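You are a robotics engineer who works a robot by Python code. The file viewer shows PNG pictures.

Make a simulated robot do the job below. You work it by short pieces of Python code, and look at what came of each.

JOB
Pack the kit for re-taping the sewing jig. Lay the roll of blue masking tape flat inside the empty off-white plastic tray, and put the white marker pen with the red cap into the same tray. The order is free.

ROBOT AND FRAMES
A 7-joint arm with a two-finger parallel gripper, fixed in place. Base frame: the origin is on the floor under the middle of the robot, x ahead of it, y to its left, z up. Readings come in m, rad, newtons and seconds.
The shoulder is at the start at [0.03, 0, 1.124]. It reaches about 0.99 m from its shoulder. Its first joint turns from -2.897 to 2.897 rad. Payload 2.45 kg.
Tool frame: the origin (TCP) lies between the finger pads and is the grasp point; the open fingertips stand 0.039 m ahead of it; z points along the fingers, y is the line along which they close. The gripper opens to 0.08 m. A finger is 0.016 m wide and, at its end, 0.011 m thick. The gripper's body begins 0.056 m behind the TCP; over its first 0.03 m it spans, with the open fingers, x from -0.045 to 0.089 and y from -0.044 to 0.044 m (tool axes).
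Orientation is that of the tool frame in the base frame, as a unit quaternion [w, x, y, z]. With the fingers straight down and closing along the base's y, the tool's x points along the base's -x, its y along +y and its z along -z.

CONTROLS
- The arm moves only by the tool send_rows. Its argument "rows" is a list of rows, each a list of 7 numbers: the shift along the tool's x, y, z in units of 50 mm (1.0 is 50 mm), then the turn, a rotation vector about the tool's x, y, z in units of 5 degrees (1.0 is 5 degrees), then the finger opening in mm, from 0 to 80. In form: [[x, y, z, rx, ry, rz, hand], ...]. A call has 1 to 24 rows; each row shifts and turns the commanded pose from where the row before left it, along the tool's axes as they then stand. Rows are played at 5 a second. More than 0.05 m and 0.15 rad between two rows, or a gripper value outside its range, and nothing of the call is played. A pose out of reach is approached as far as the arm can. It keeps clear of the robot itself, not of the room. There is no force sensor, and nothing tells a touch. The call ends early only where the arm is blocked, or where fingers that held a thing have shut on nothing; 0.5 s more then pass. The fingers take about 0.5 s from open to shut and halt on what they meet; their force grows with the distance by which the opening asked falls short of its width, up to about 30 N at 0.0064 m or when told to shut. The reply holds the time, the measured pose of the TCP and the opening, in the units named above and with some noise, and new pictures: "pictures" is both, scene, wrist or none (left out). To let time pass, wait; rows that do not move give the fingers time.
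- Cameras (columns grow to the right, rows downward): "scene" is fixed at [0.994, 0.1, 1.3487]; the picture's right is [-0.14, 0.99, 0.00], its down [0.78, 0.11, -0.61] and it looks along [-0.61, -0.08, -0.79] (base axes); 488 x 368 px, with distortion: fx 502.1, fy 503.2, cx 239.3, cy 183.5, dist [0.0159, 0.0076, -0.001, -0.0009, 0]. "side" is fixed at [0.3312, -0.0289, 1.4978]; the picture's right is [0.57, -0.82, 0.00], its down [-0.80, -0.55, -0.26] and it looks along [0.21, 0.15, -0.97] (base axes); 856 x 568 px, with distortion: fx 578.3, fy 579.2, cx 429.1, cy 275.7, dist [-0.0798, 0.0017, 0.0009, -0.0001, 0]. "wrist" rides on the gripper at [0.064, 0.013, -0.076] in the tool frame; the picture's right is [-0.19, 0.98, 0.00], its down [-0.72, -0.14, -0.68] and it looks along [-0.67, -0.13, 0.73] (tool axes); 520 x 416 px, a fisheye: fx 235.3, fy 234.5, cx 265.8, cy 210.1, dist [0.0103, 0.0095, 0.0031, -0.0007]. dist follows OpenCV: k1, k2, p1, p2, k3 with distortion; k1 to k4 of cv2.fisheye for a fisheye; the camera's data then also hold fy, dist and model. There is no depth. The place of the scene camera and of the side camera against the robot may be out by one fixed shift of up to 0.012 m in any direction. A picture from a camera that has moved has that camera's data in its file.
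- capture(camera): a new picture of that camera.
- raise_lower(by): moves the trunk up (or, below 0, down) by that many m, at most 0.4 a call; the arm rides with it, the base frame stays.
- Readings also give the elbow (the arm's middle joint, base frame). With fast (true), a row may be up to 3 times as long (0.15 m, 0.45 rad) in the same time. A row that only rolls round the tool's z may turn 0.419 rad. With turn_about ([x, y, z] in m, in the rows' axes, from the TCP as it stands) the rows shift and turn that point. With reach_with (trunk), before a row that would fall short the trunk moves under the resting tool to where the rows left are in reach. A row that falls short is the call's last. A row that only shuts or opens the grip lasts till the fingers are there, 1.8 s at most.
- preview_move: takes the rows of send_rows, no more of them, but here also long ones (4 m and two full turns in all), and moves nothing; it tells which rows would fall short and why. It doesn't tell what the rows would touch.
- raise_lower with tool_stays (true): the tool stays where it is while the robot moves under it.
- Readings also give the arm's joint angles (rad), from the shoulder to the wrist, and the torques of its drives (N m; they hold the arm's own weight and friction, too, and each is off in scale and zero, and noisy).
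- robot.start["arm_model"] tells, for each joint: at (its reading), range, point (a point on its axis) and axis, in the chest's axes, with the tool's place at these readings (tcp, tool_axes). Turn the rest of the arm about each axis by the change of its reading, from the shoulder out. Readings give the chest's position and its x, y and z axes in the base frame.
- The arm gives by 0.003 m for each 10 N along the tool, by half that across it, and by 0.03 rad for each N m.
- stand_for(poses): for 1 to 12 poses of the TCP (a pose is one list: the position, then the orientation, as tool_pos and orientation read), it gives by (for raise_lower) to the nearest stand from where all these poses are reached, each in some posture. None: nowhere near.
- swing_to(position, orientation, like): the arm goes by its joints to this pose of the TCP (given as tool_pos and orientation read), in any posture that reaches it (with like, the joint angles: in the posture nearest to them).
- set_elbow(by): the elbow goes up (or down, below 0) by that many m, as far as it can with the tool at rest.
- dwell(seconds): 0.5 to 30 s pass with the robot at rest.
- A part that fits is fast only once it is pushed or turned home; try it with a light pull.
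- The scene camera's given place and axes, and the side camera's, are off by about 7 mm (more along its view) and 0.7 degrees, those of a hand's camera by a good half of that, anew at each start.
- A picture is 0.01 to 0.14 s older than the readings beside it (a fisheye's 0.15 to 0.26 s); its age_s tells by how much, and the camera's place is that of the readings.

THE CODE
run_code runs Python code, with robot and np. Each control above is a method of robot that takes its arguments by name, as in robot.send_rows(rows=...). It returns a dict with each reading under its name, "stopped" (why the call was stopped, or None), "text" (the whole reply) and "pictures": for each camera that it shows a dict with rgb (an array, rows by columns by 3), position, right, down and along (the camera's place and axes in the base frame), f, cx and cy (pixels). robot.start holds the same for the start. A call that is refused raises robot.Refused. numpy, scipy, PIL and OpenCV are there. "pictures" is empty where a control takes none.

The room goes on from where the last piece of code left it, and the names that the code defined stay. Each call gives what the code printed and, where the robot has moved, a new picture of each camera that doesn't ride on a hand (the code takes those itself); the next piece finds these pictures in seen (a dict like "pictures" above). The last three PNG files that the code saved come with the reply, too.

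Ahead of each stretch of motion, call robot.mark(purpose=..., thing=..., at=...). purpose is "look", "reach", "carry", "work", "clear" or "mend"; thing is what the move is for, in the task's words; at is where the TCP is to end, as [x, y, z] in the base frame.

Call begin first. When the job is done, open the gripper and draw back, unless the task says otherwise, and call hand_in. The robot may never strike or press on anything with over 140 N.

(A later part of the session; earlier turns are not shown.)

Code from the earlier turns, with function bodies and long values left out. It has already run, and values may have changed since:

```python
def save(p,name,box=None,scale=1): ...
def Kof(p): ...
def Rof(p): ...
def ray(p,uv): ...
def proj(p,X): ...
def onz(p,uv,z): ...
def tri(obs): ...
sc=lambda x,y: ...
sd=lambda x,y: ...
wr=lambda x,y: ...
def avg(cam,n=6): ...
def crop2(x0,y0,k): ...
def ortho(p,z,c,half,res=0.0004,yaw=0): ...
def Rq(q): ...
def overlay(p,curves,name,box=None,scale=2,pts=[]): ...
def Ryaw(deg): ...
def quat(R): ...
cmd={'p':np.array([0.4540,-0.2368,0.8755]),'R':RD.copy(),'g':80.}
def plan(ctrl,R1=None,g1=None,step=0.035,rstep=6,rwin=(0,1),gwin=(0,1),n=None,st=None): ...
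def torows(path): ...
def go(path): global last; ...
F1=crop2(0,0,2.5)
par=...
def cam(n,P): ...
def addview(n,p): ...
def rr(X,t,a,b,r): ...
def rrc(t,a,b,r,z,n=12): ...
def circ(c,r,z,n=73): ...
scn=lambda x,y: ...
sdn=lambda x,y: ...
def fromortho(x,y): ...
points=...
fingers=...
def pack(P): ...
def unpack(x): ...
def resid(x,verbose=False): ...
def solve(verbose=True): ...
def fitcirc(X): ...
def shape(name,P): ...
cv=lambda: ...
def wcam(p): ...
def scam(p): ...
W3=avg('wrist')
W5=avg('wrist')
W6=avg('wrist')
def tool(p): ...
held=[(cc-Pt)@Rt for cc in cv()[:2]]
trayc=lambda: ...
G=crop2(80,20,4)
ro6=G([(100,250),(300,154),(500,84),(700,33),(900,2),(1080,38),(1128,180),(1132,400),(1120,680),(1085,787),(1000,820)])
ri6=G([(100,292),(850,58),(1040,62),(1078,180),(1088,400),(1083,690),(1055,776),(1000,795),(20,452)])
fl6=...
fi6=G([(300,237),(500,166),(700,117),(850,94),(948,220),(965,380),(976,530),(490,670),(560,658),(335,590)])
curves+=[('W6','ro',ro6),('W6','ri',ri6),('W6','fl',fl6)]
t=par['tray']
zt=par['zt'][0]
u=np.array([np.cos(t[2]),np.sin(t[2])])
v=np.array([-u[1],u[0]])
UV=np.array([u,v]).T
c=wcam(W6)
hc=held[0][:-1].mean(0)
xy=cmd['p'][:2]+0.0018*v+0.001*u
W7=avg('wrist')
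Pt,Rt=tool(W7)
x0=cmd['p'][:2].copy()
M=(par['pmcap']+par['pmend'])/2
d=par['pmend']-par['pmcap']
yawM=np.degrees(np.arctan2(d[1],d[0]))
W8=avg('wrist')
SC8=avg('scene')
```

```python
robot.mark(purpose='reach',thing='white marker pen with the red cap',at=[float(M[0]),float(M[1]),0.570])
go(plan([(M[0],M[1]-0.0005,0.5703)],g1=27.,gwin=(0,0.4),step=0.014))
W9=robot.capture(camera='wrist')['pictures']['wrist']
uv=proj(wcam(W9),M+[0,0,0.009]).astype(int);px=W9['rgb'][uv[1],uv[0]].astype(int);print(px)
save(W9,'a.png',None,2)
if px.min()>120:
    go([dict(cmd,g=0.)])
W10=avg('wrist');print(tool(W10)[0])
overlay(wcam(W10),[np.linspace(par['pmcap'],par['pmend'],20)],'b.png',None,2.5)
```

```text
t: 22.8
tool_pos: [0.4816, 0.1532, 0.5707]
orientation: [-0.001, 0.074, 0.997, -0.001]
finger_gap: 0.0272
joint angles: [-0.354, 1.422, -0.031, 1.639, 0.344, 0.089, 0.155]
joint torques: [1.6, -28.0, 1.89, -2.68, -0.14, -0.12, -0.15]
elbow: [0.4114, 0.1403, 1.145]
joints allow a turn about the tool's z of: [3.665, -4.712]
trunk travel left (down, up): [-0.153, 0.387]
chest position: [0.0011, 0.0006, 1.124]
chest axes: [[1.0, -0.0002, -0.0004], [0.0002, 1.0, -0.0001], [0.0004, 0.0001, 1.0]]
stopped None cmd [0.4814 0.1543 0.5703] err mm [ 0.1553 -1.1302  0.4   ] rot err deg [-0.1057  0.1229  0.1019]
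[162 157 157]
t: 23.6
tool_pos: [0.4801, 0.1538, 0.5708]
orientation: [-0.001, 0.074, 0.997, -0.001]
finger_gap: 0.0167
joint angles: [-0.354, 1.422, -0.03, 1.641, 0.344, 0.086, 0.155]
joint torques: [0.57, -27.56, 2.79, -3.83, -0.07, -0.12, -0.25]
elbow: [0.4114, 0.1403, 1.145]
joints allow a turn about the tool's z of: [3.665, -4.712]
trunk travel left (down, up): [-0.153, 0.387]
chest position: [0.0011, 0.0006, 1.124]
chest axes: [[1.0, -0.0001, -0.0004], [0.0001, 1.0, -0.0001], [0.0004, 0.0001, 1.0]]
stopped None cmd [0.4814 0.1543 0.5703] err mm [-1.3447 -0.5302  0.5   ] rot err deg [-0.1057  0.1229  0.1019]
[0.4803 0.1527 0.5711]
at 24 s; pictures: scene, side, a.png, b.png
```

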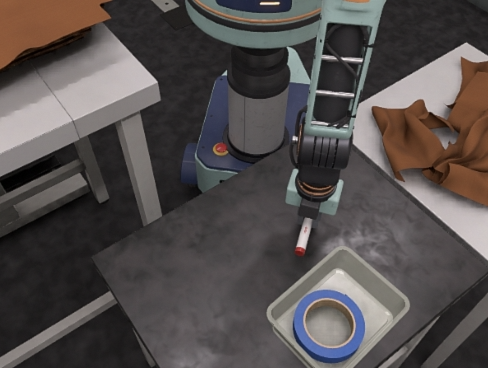

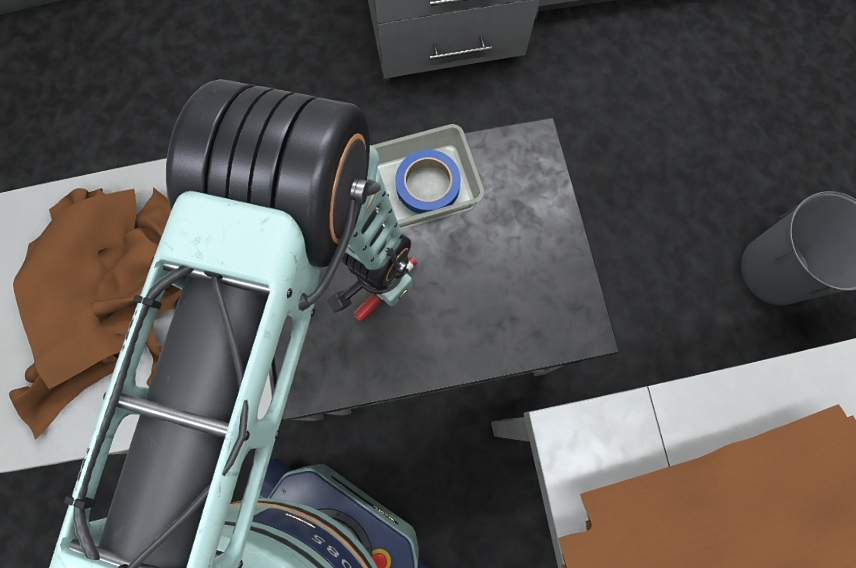

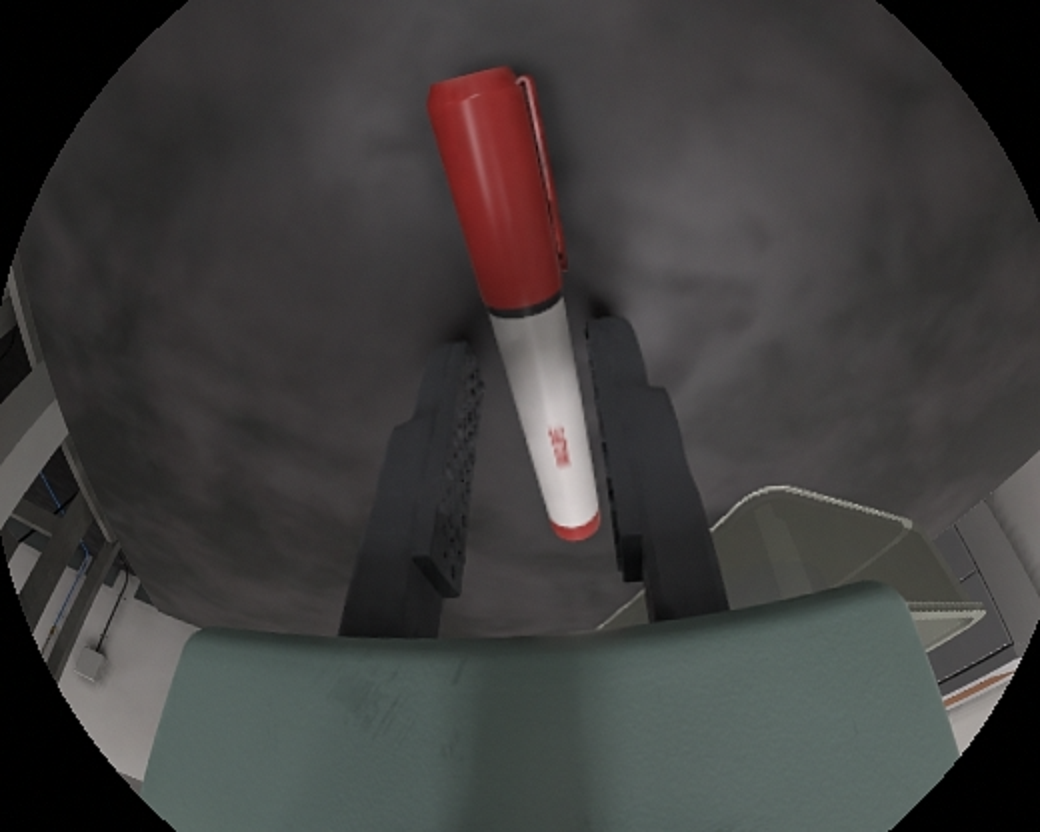

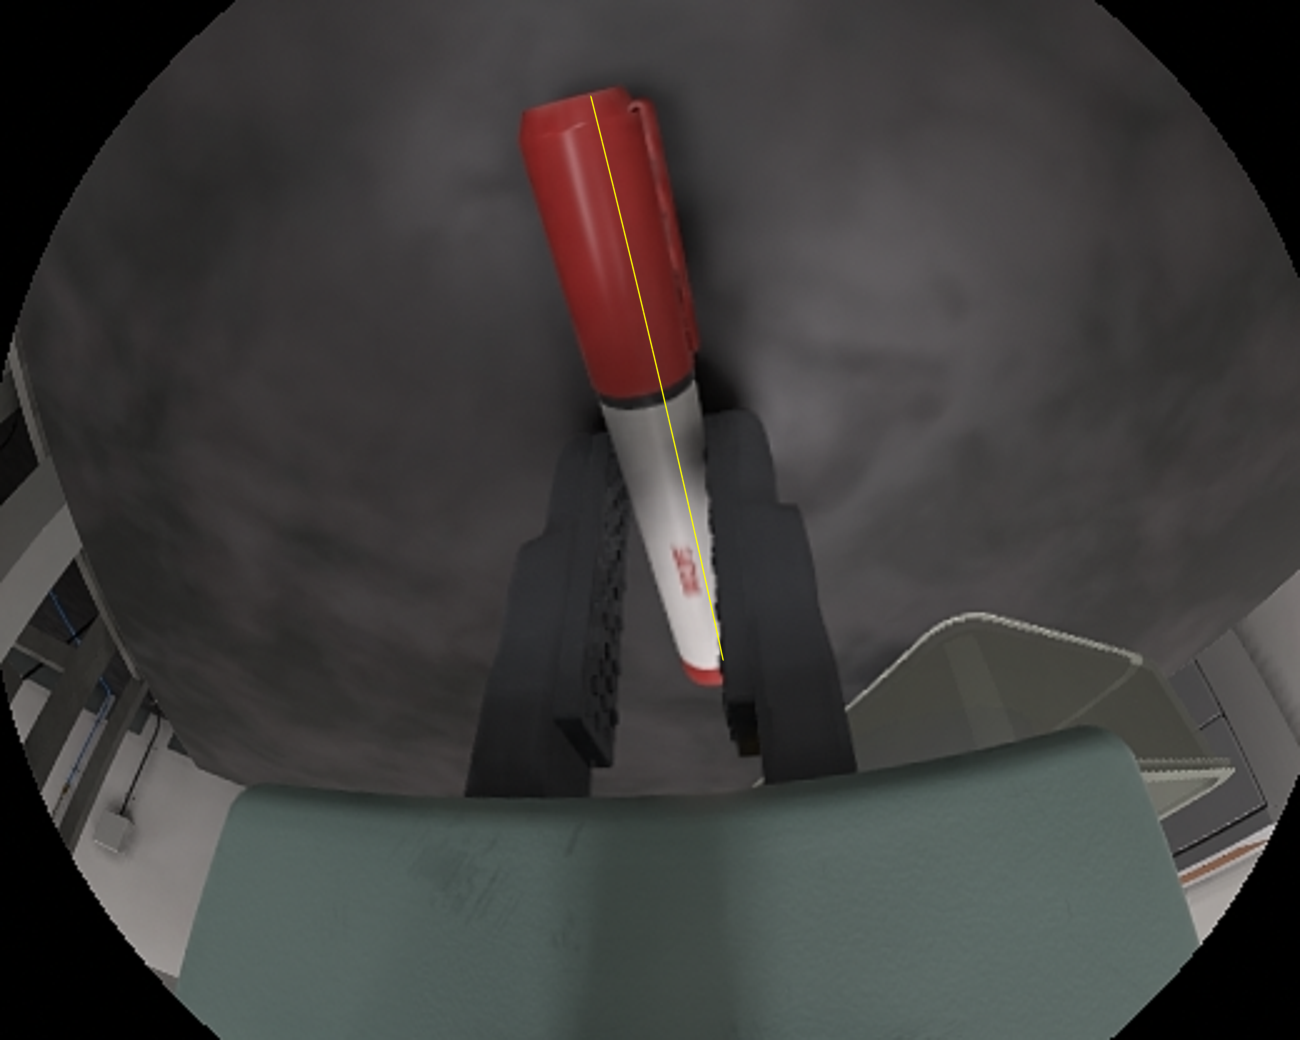

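```python
mg=t[:2]+0.004*u+0.0005*v
robot.mark(purpose='carry',thing='white marker pen with the red cap',at=[float(mg[0]),float(mg[1]),0.598])
x0=cmd['p'][:2].copy()
p_=plan([(*x0,0.64),(x0[0]+0.03,x0[1]+0.01,0.69),(*mg,0.70),(*mg,0.645)],R1=Ryaw(np.degrees(t[2])),rwin=(0.2,0.9),step=0.03)
for q in p_:print(q['p'])
go(p_)
W11=avg('wrist');Pt,Rt=tool(W11);print(Pt,(Pt[:2]-t[:2])@UV)
tp=t[:2]+0.014*u;T=par['tape']
mk=np.linspace([0.067,0,0.014],[-0.068,0,0.014],20)
down=mk@Rt.T+Pt;down[:,2]=zt+0.029
overlay(wcam(W11),trayc()+[circ(tp,T[2],zt+0.029),circ(tp,T[3],zt+0.029),mk@Rt.T+Pt,down],'a.png',None,2.5)
```

```text
[0.4815 0.1543 0.5749]
[0.4819 0.1545 0.5887]
[0.484  0.1552 0.6116]
[0.4913 0.1574 0.6388]
[0.5074 0.1622 0.6614]
[0.5309 0.1689 0.6756]
[0.5569 0.1761 0.684 ]
[0.5839 0.1835 0.6888]
[0.6112 0.1909 0.6898]
[0.6381 0.1981 0.685 ]
[0.6574 0.2033 0.6728]
[0.6655 0.2054 0.6583]
[0.6671 0.2059 0.6484]
[0.6673 0.2059 0.645 ]
t: 27.7
tool_pos: [0.6666, 0.2051, 0.6449]
orientation: [-0.001, 0.339, 0.941, 0.0]
finger_gap: 0.0167
joint angles: [-0.468, 1.51, -0.318, 0.995, 0.501, 0.707, 0.742]
joint torques: [0.44, -34.43, -0.28, -7.49, -0.15, 0.01, -0.19]
elbow: [0.4025, 0.171, 1.1102]
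joints allow a turn about the tool's z of: [2.443, -4.363]
trunk travel left (down, up): [-0.153, 0.387]
chest position: [0.0012, 0.0006, 1.124]
chest axes: [[1.0, 0.0001, -0.0004], [-0.0001, 1.0, -0.0001], [0.0004, 0.0001, 1.0]]
stopped None cmd [0.6673 0.2059 0.645 ] err mm [-0.6507 -0.8243 -0.1   ] rot err deg [ 0.0388  0.1078 -0.0253]
[0.667  0.204  0.6456] [ 0.005  -0.0011]
at 28 s; pictures: scene, side, a.png
```

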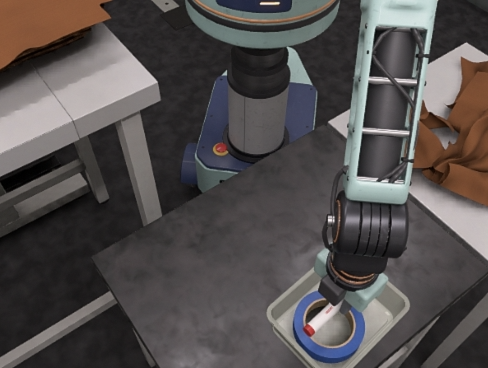

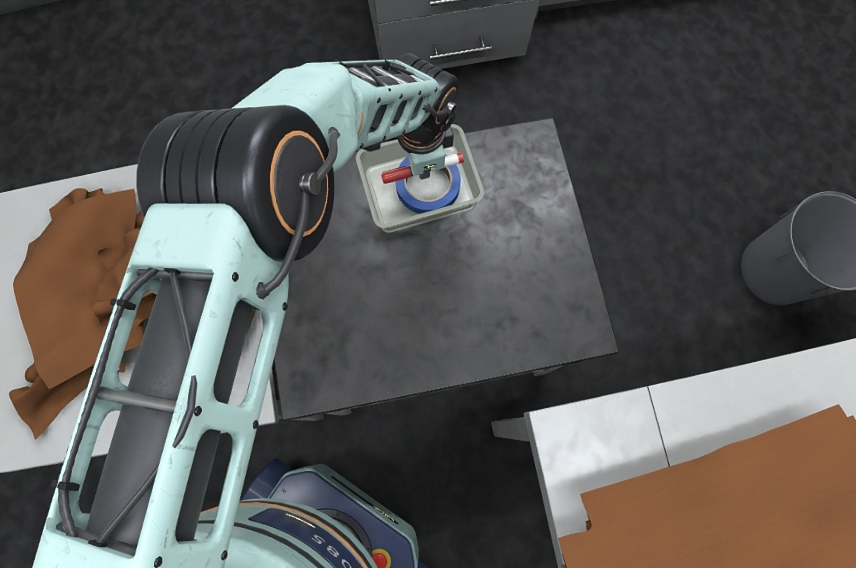

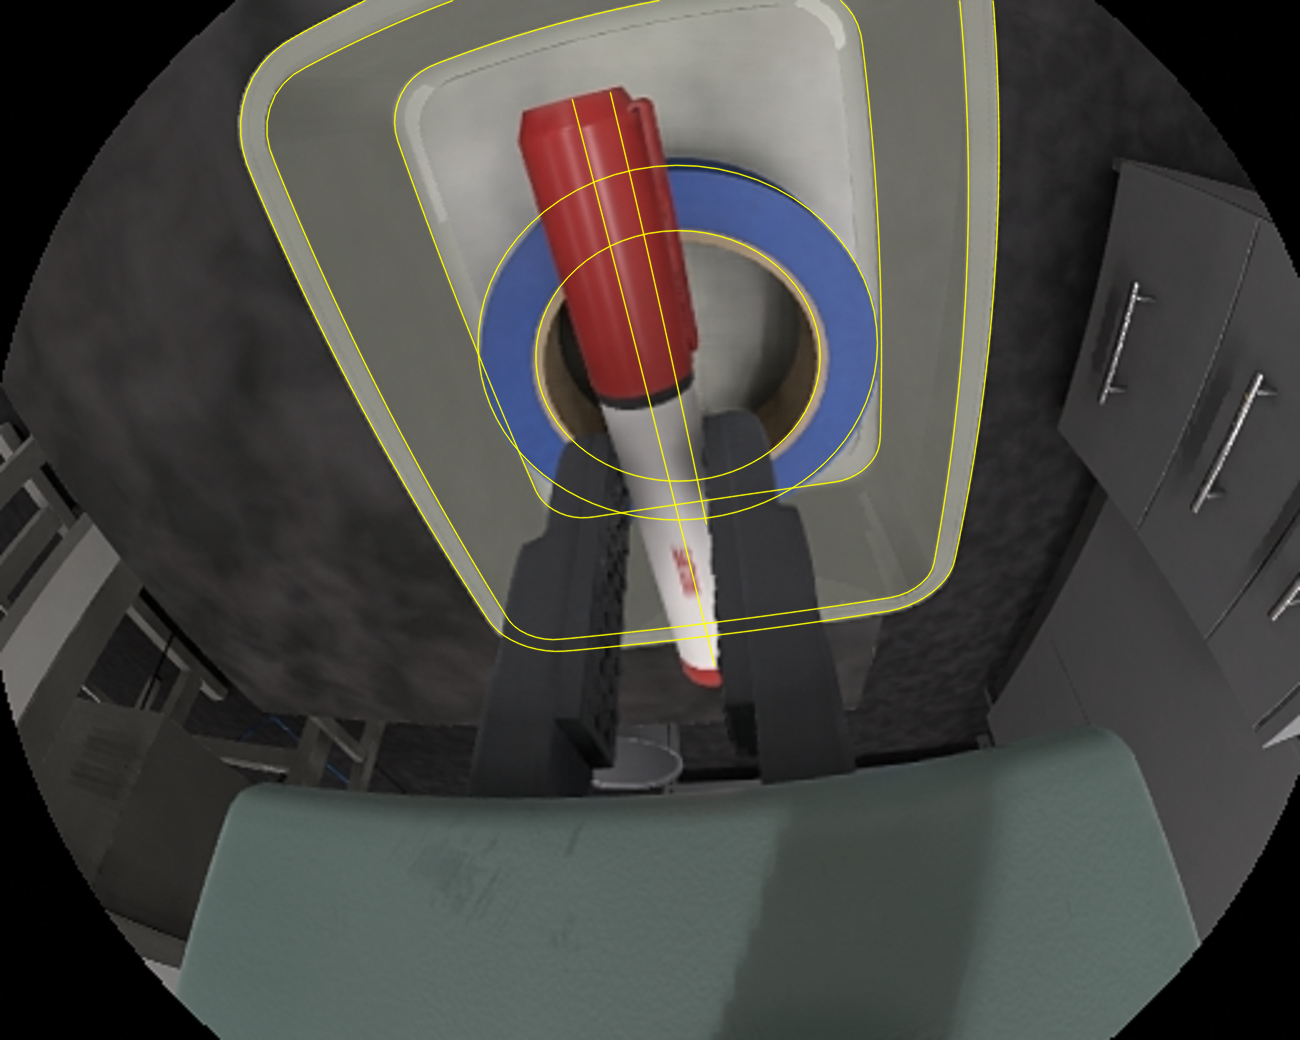

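```python
robot.mark(purpose='carry',thing='white marker pen with the red cap',at=[float(mg[0]),float(mg[1]),0.598])
go(plan([(*mg,0.5978)],step=0.014))
W12=avg('wrist');Pt,Rt=tool(W12);print(Pt,(Pt[:2]-t[:2])@UV)
overlay(wcam(W12),[circ(tp,T[2],zt+0.029),circ(tp,T[3],zt+0.029),mk@Rt.T+Pt],'a.png',None,2.5)
```

```text
t: 29.1
tool_pos: [0.6656, 0.2048, 0.5995]
orientation: [-0.001, 0.339, 0.941, 0.0]
finger_gap: 0.0167
joint angles: [-0.452, 1.625, -0.318, 0.864, 0.497, 0.714, 0.771]
joint torques: [1.87, -31.57, 1.34, -7.53, 0.0, -0.16, -0.11]
elbow: [0.4006, 0.1617, 1.0636]
joints allow a turn about the tool's z of: [2.443, -4.363]
trunk travel left (down, up): [-0.153, 0.387]
chest position: [0.0009, 0.0005, 1.1241]
chest axes: [[1.0, 0.0003, -0.0001], [-0.0003, 1.0, 0.0], [0.0001, 0.0, 1.0]]
stopped None cmd [0.6673 0.2059 0.5978] err mm [-1.6507 -1.1243  1.7   ] rot err deg [ 0.0388  0.1078 -0.0253]
[0.6653 0.2044 0.5993] [ 0.0035 -0.0019]
at 29 s; pictures: scene, side, a.png
```

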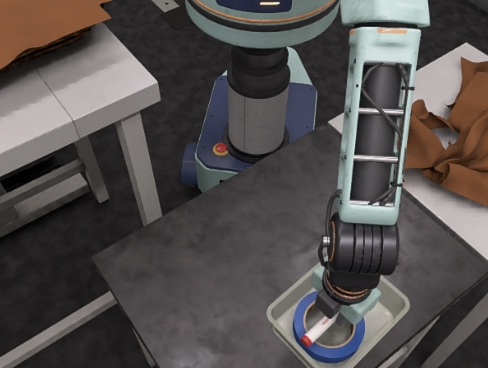

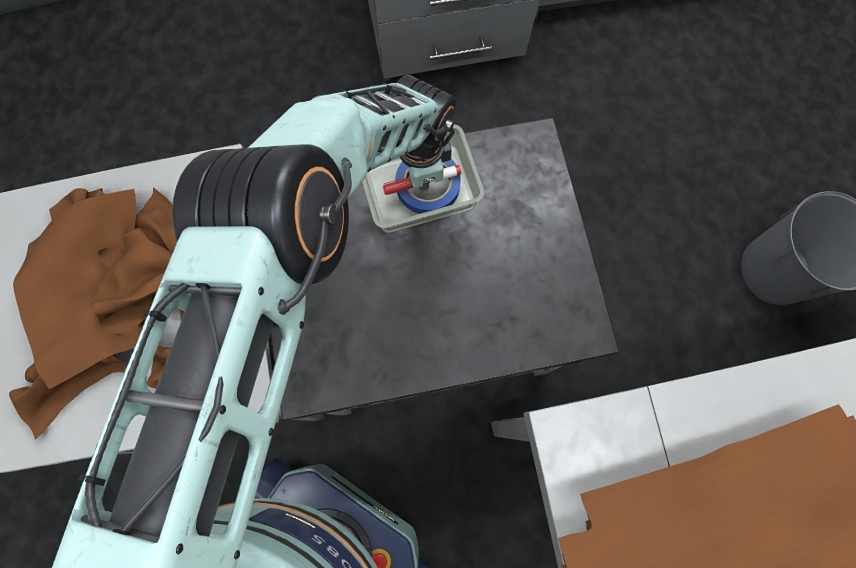

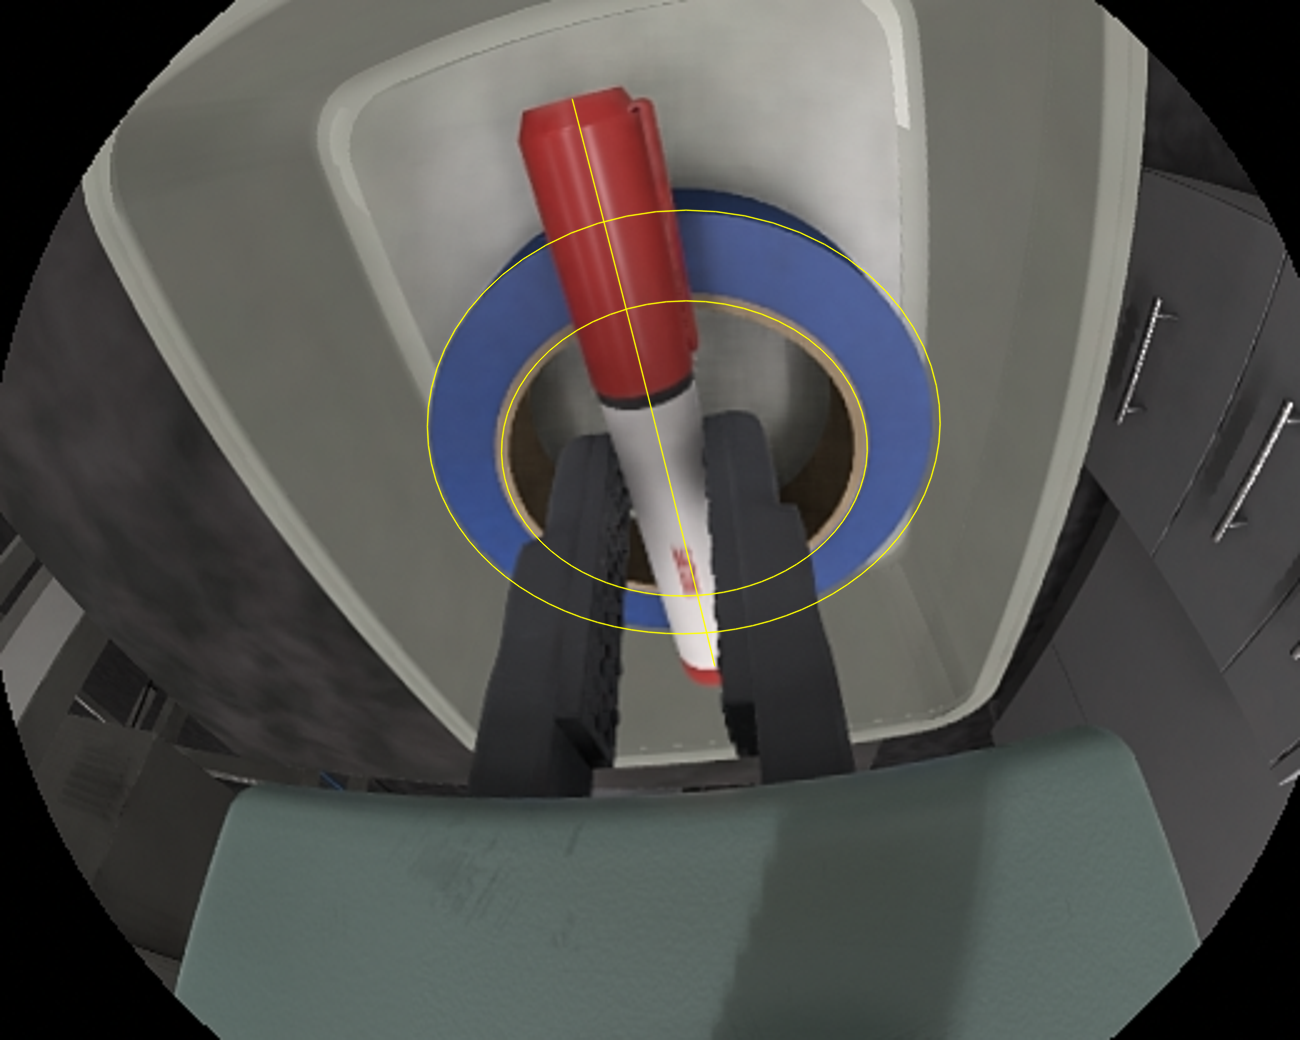

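```python
pz=np.array([*mg,0.5953])
go([dict(cmd,p=pz),dict(cmd,p=pz,g=20.),dict(cmd,p=pz,g=27.),dict(cmd,p=pz,g=36.)])
W13=robot.capture(camera='wrist')['pictures']['wrist'];save(W13,'a.png',None,2)
if last['finger_gap']>0.03:
    robot.mark(purpose='clear',thing='white marker pen with the red cap',at=[0.62,0.22,0.76])
    go(plan([(*mg,0.66),(*mg,0.72),(0.62,0.22,0.76)],g1=80.,gwin=(0.35,0.9),step=0.028))
W14=avg('wrist');SC14=avg('scene');SD14=avg('side')
overlay(wcam(W14),trayc()+[circ(tp,T[2],zt+0.027)],'b.png',None,2.5)
save(SC14,'c.png',(250,220,430,368),6)
```

```text
t: 30.5
tool_pos: [0.6655, 0.2061, 0.5964]
orientation: [-0.001, 0.339, 0.941, 0.0]
finger_gap: 0.0361
joint angles: [-0.452, 1.634, -0.318, 0.853, 0.497, 0.716, 0.775]
joint torques: [1.6, -32.43, -0.16, -7.14, -0.07, -0.08, 0.01]
elbow: [0.3975, 0.1674, 1.0617]
joints allow a turn about the tool's z of: [2.443, -4.363]
trunk travel left (down, up): [-0.153, 0.387]
chest position: [0.0011, 0.0007, 1.124]
chest axes: [[1.0, -0.0003, -0.0004], [0.0003, 1.0, -0.0001], [0.0004, 0.0001, 1.0]]
stopped None cmd [0.6673 0.2059 0.5953] err mm [-1.7507  0.1757  1.1   ] rot err deg [ 0.0388  0.1078 -0.0253]
t: 32.8
tool_pos: [0.6192, 0.219, 0.7606]
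orientation: [0.001, 0.339, 0.941, 0.001]
finger_gap: 0.0794
joint angles: [-0.565, 1.18, -0.328, 1.401, 0.52, 0.642, 0.7]
joint torques: [0.5, -31.55, 0.4, -6.01, -0.19, 0.15, -0.12]
elbow: [0.3654, 0.1984, 1.2437]
joints allow a turn about the tool's z of: [2.618, -4.712]
trunk travel left (down, up): [-0.153, 0.387]
chest position: [0.0011, 0.0006, 1.1234]
chest axes: [[1.0, -0.0002, -0.0004], [0.0002, 1.0, -0.0001], [0.0004, 0.0001, 1.0]]
stopped None cmd [0.62 0.22 0.76] err mm [-0.8 -1.   0.6] rot err deg [ 0.069  -0.1466 -0.0253]
at 33 s; pictures: scene, side, a.png, b.png, c.png
```

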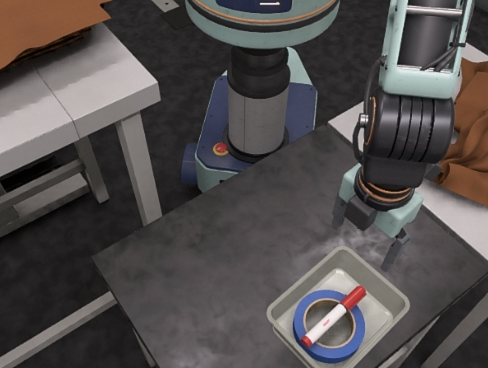

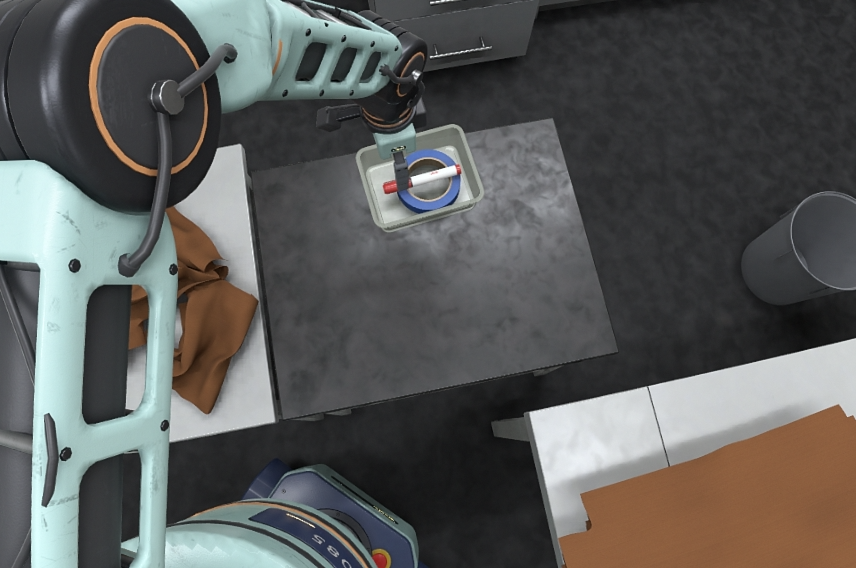

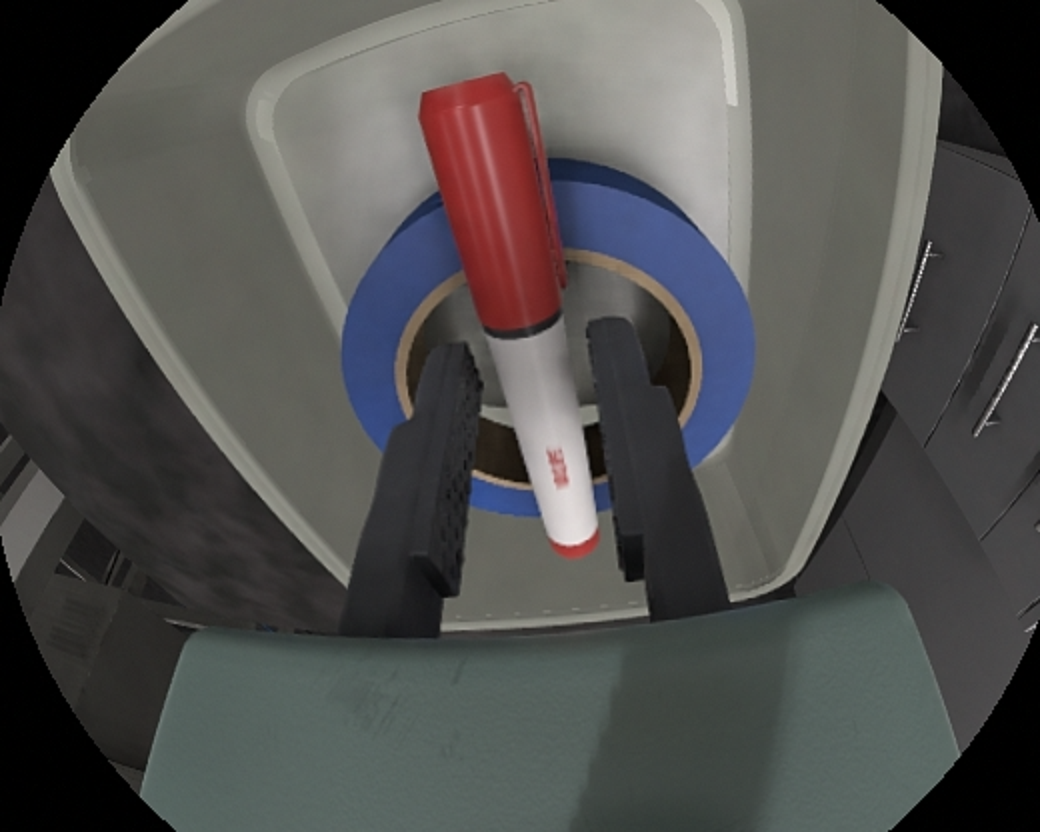

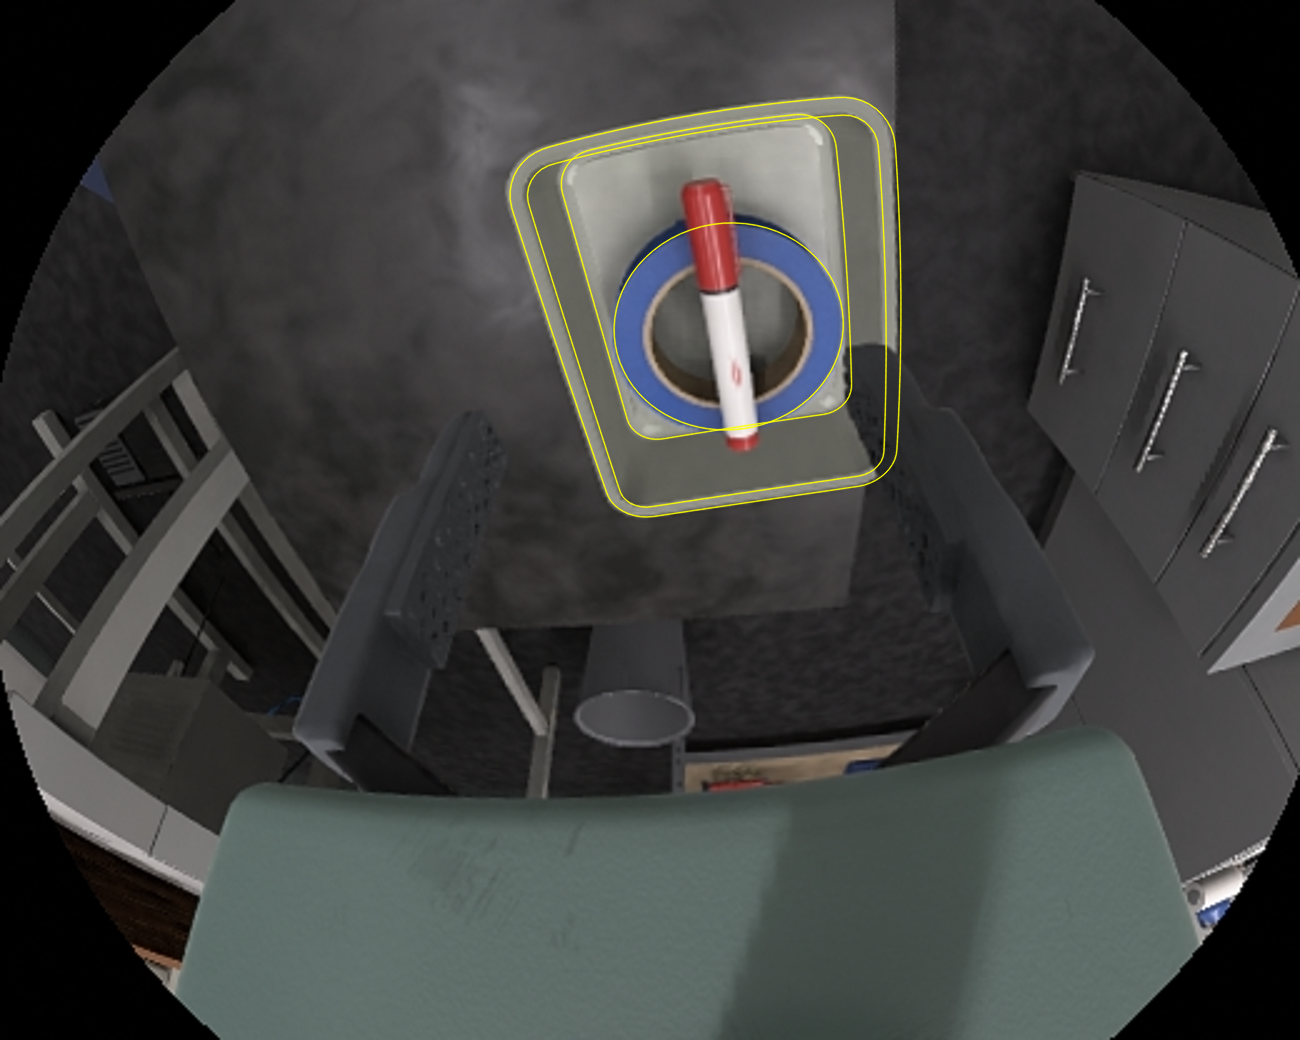

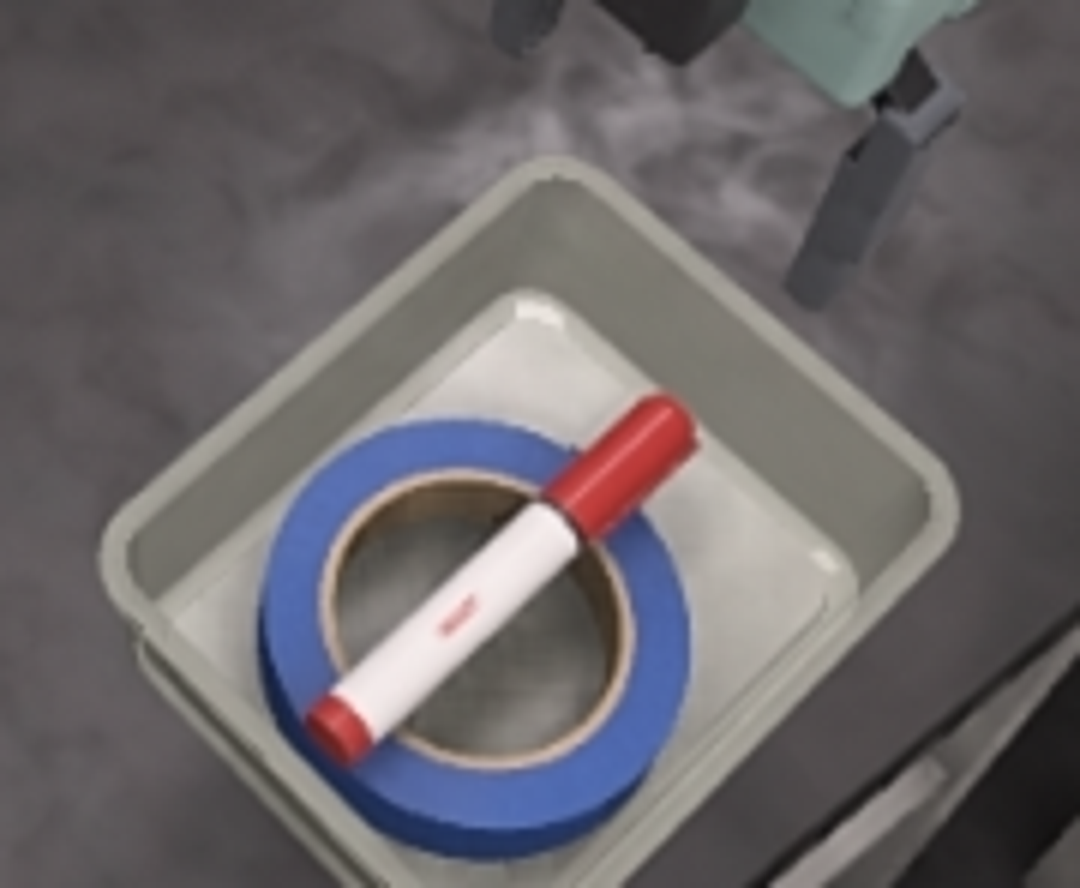

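```python
robot.dwell(seconds=1.5)
W15=avg('wrist')
def redc(p):
    im=p['rgb'][60:125,255:310].astype(int);m=(im[...,0]>im[...,1]+50)&(im[...,0]>im[...,2]+50)&(im[...,0]>1.8*im[...,1]);return np.argwhere(m).mean(0)
print(redc(W14),redc(W15))
E=crop2(250,220,6)
for a,b in(((721,290),(563,522)),((741,435),(349,724))):
    X,e=tri([(wcam(W14),F1(a)),(scam(SC14),E(b))]);print((X[:2]-t[:2])@UV,'top',X[2]+0.01,'rim',zt+t[3],e)
save(W15,'a.png',(190,25,380,220),5)
```

```text
[33.6409 28.7621] [33.8712 29.3267]
[-0.0152 -0.0001] top 0.596962173839182 rim 0.6054585778720708 [array([ 0.7, -0.3]), array([-0.5, -0.3])]
[ 0.0658 -0.0012] top 0.5947631859807309 rim 0.6054585778720708 [array([ 0.9, -0.3]), array([-0.7, -0.5])]
at 34 s; pictures: scene, side, a.png
```

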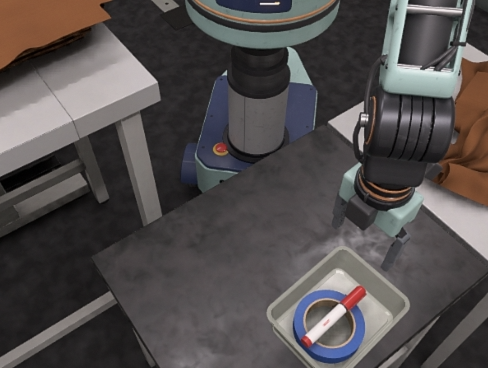

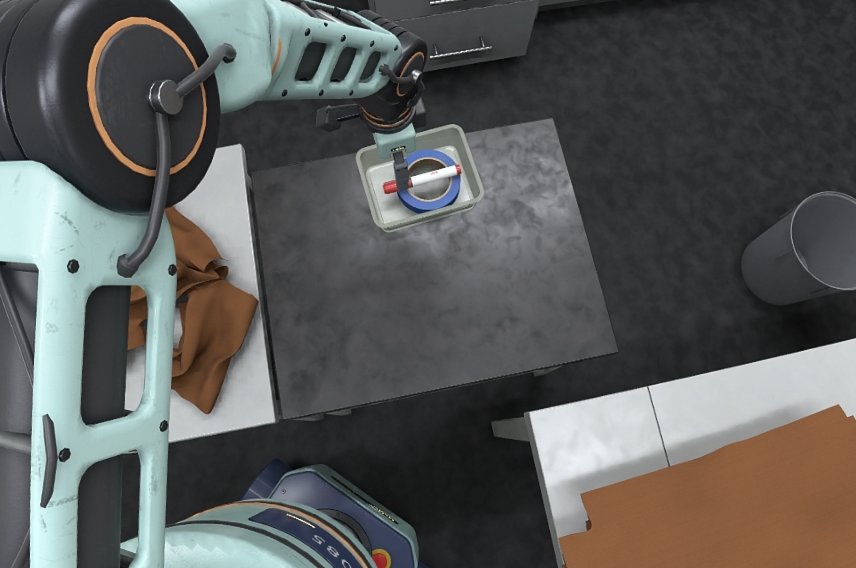

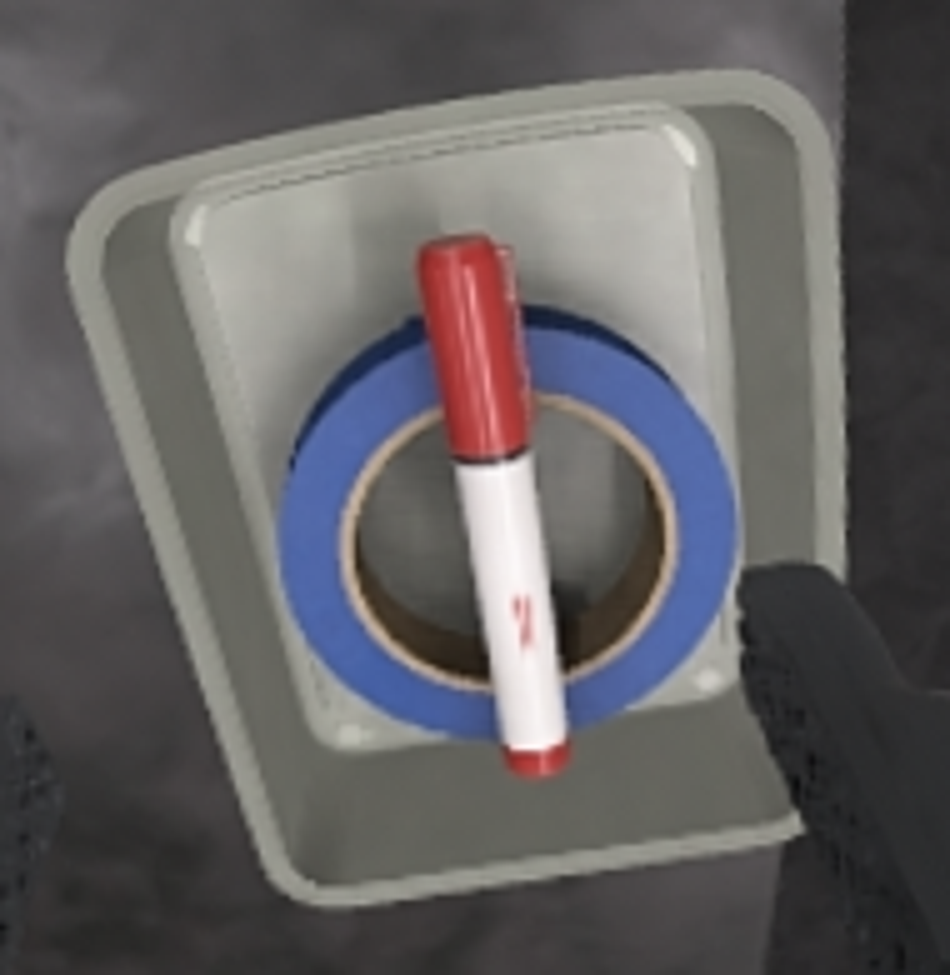

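Request:
hand_in()

```text
Handed in.
```

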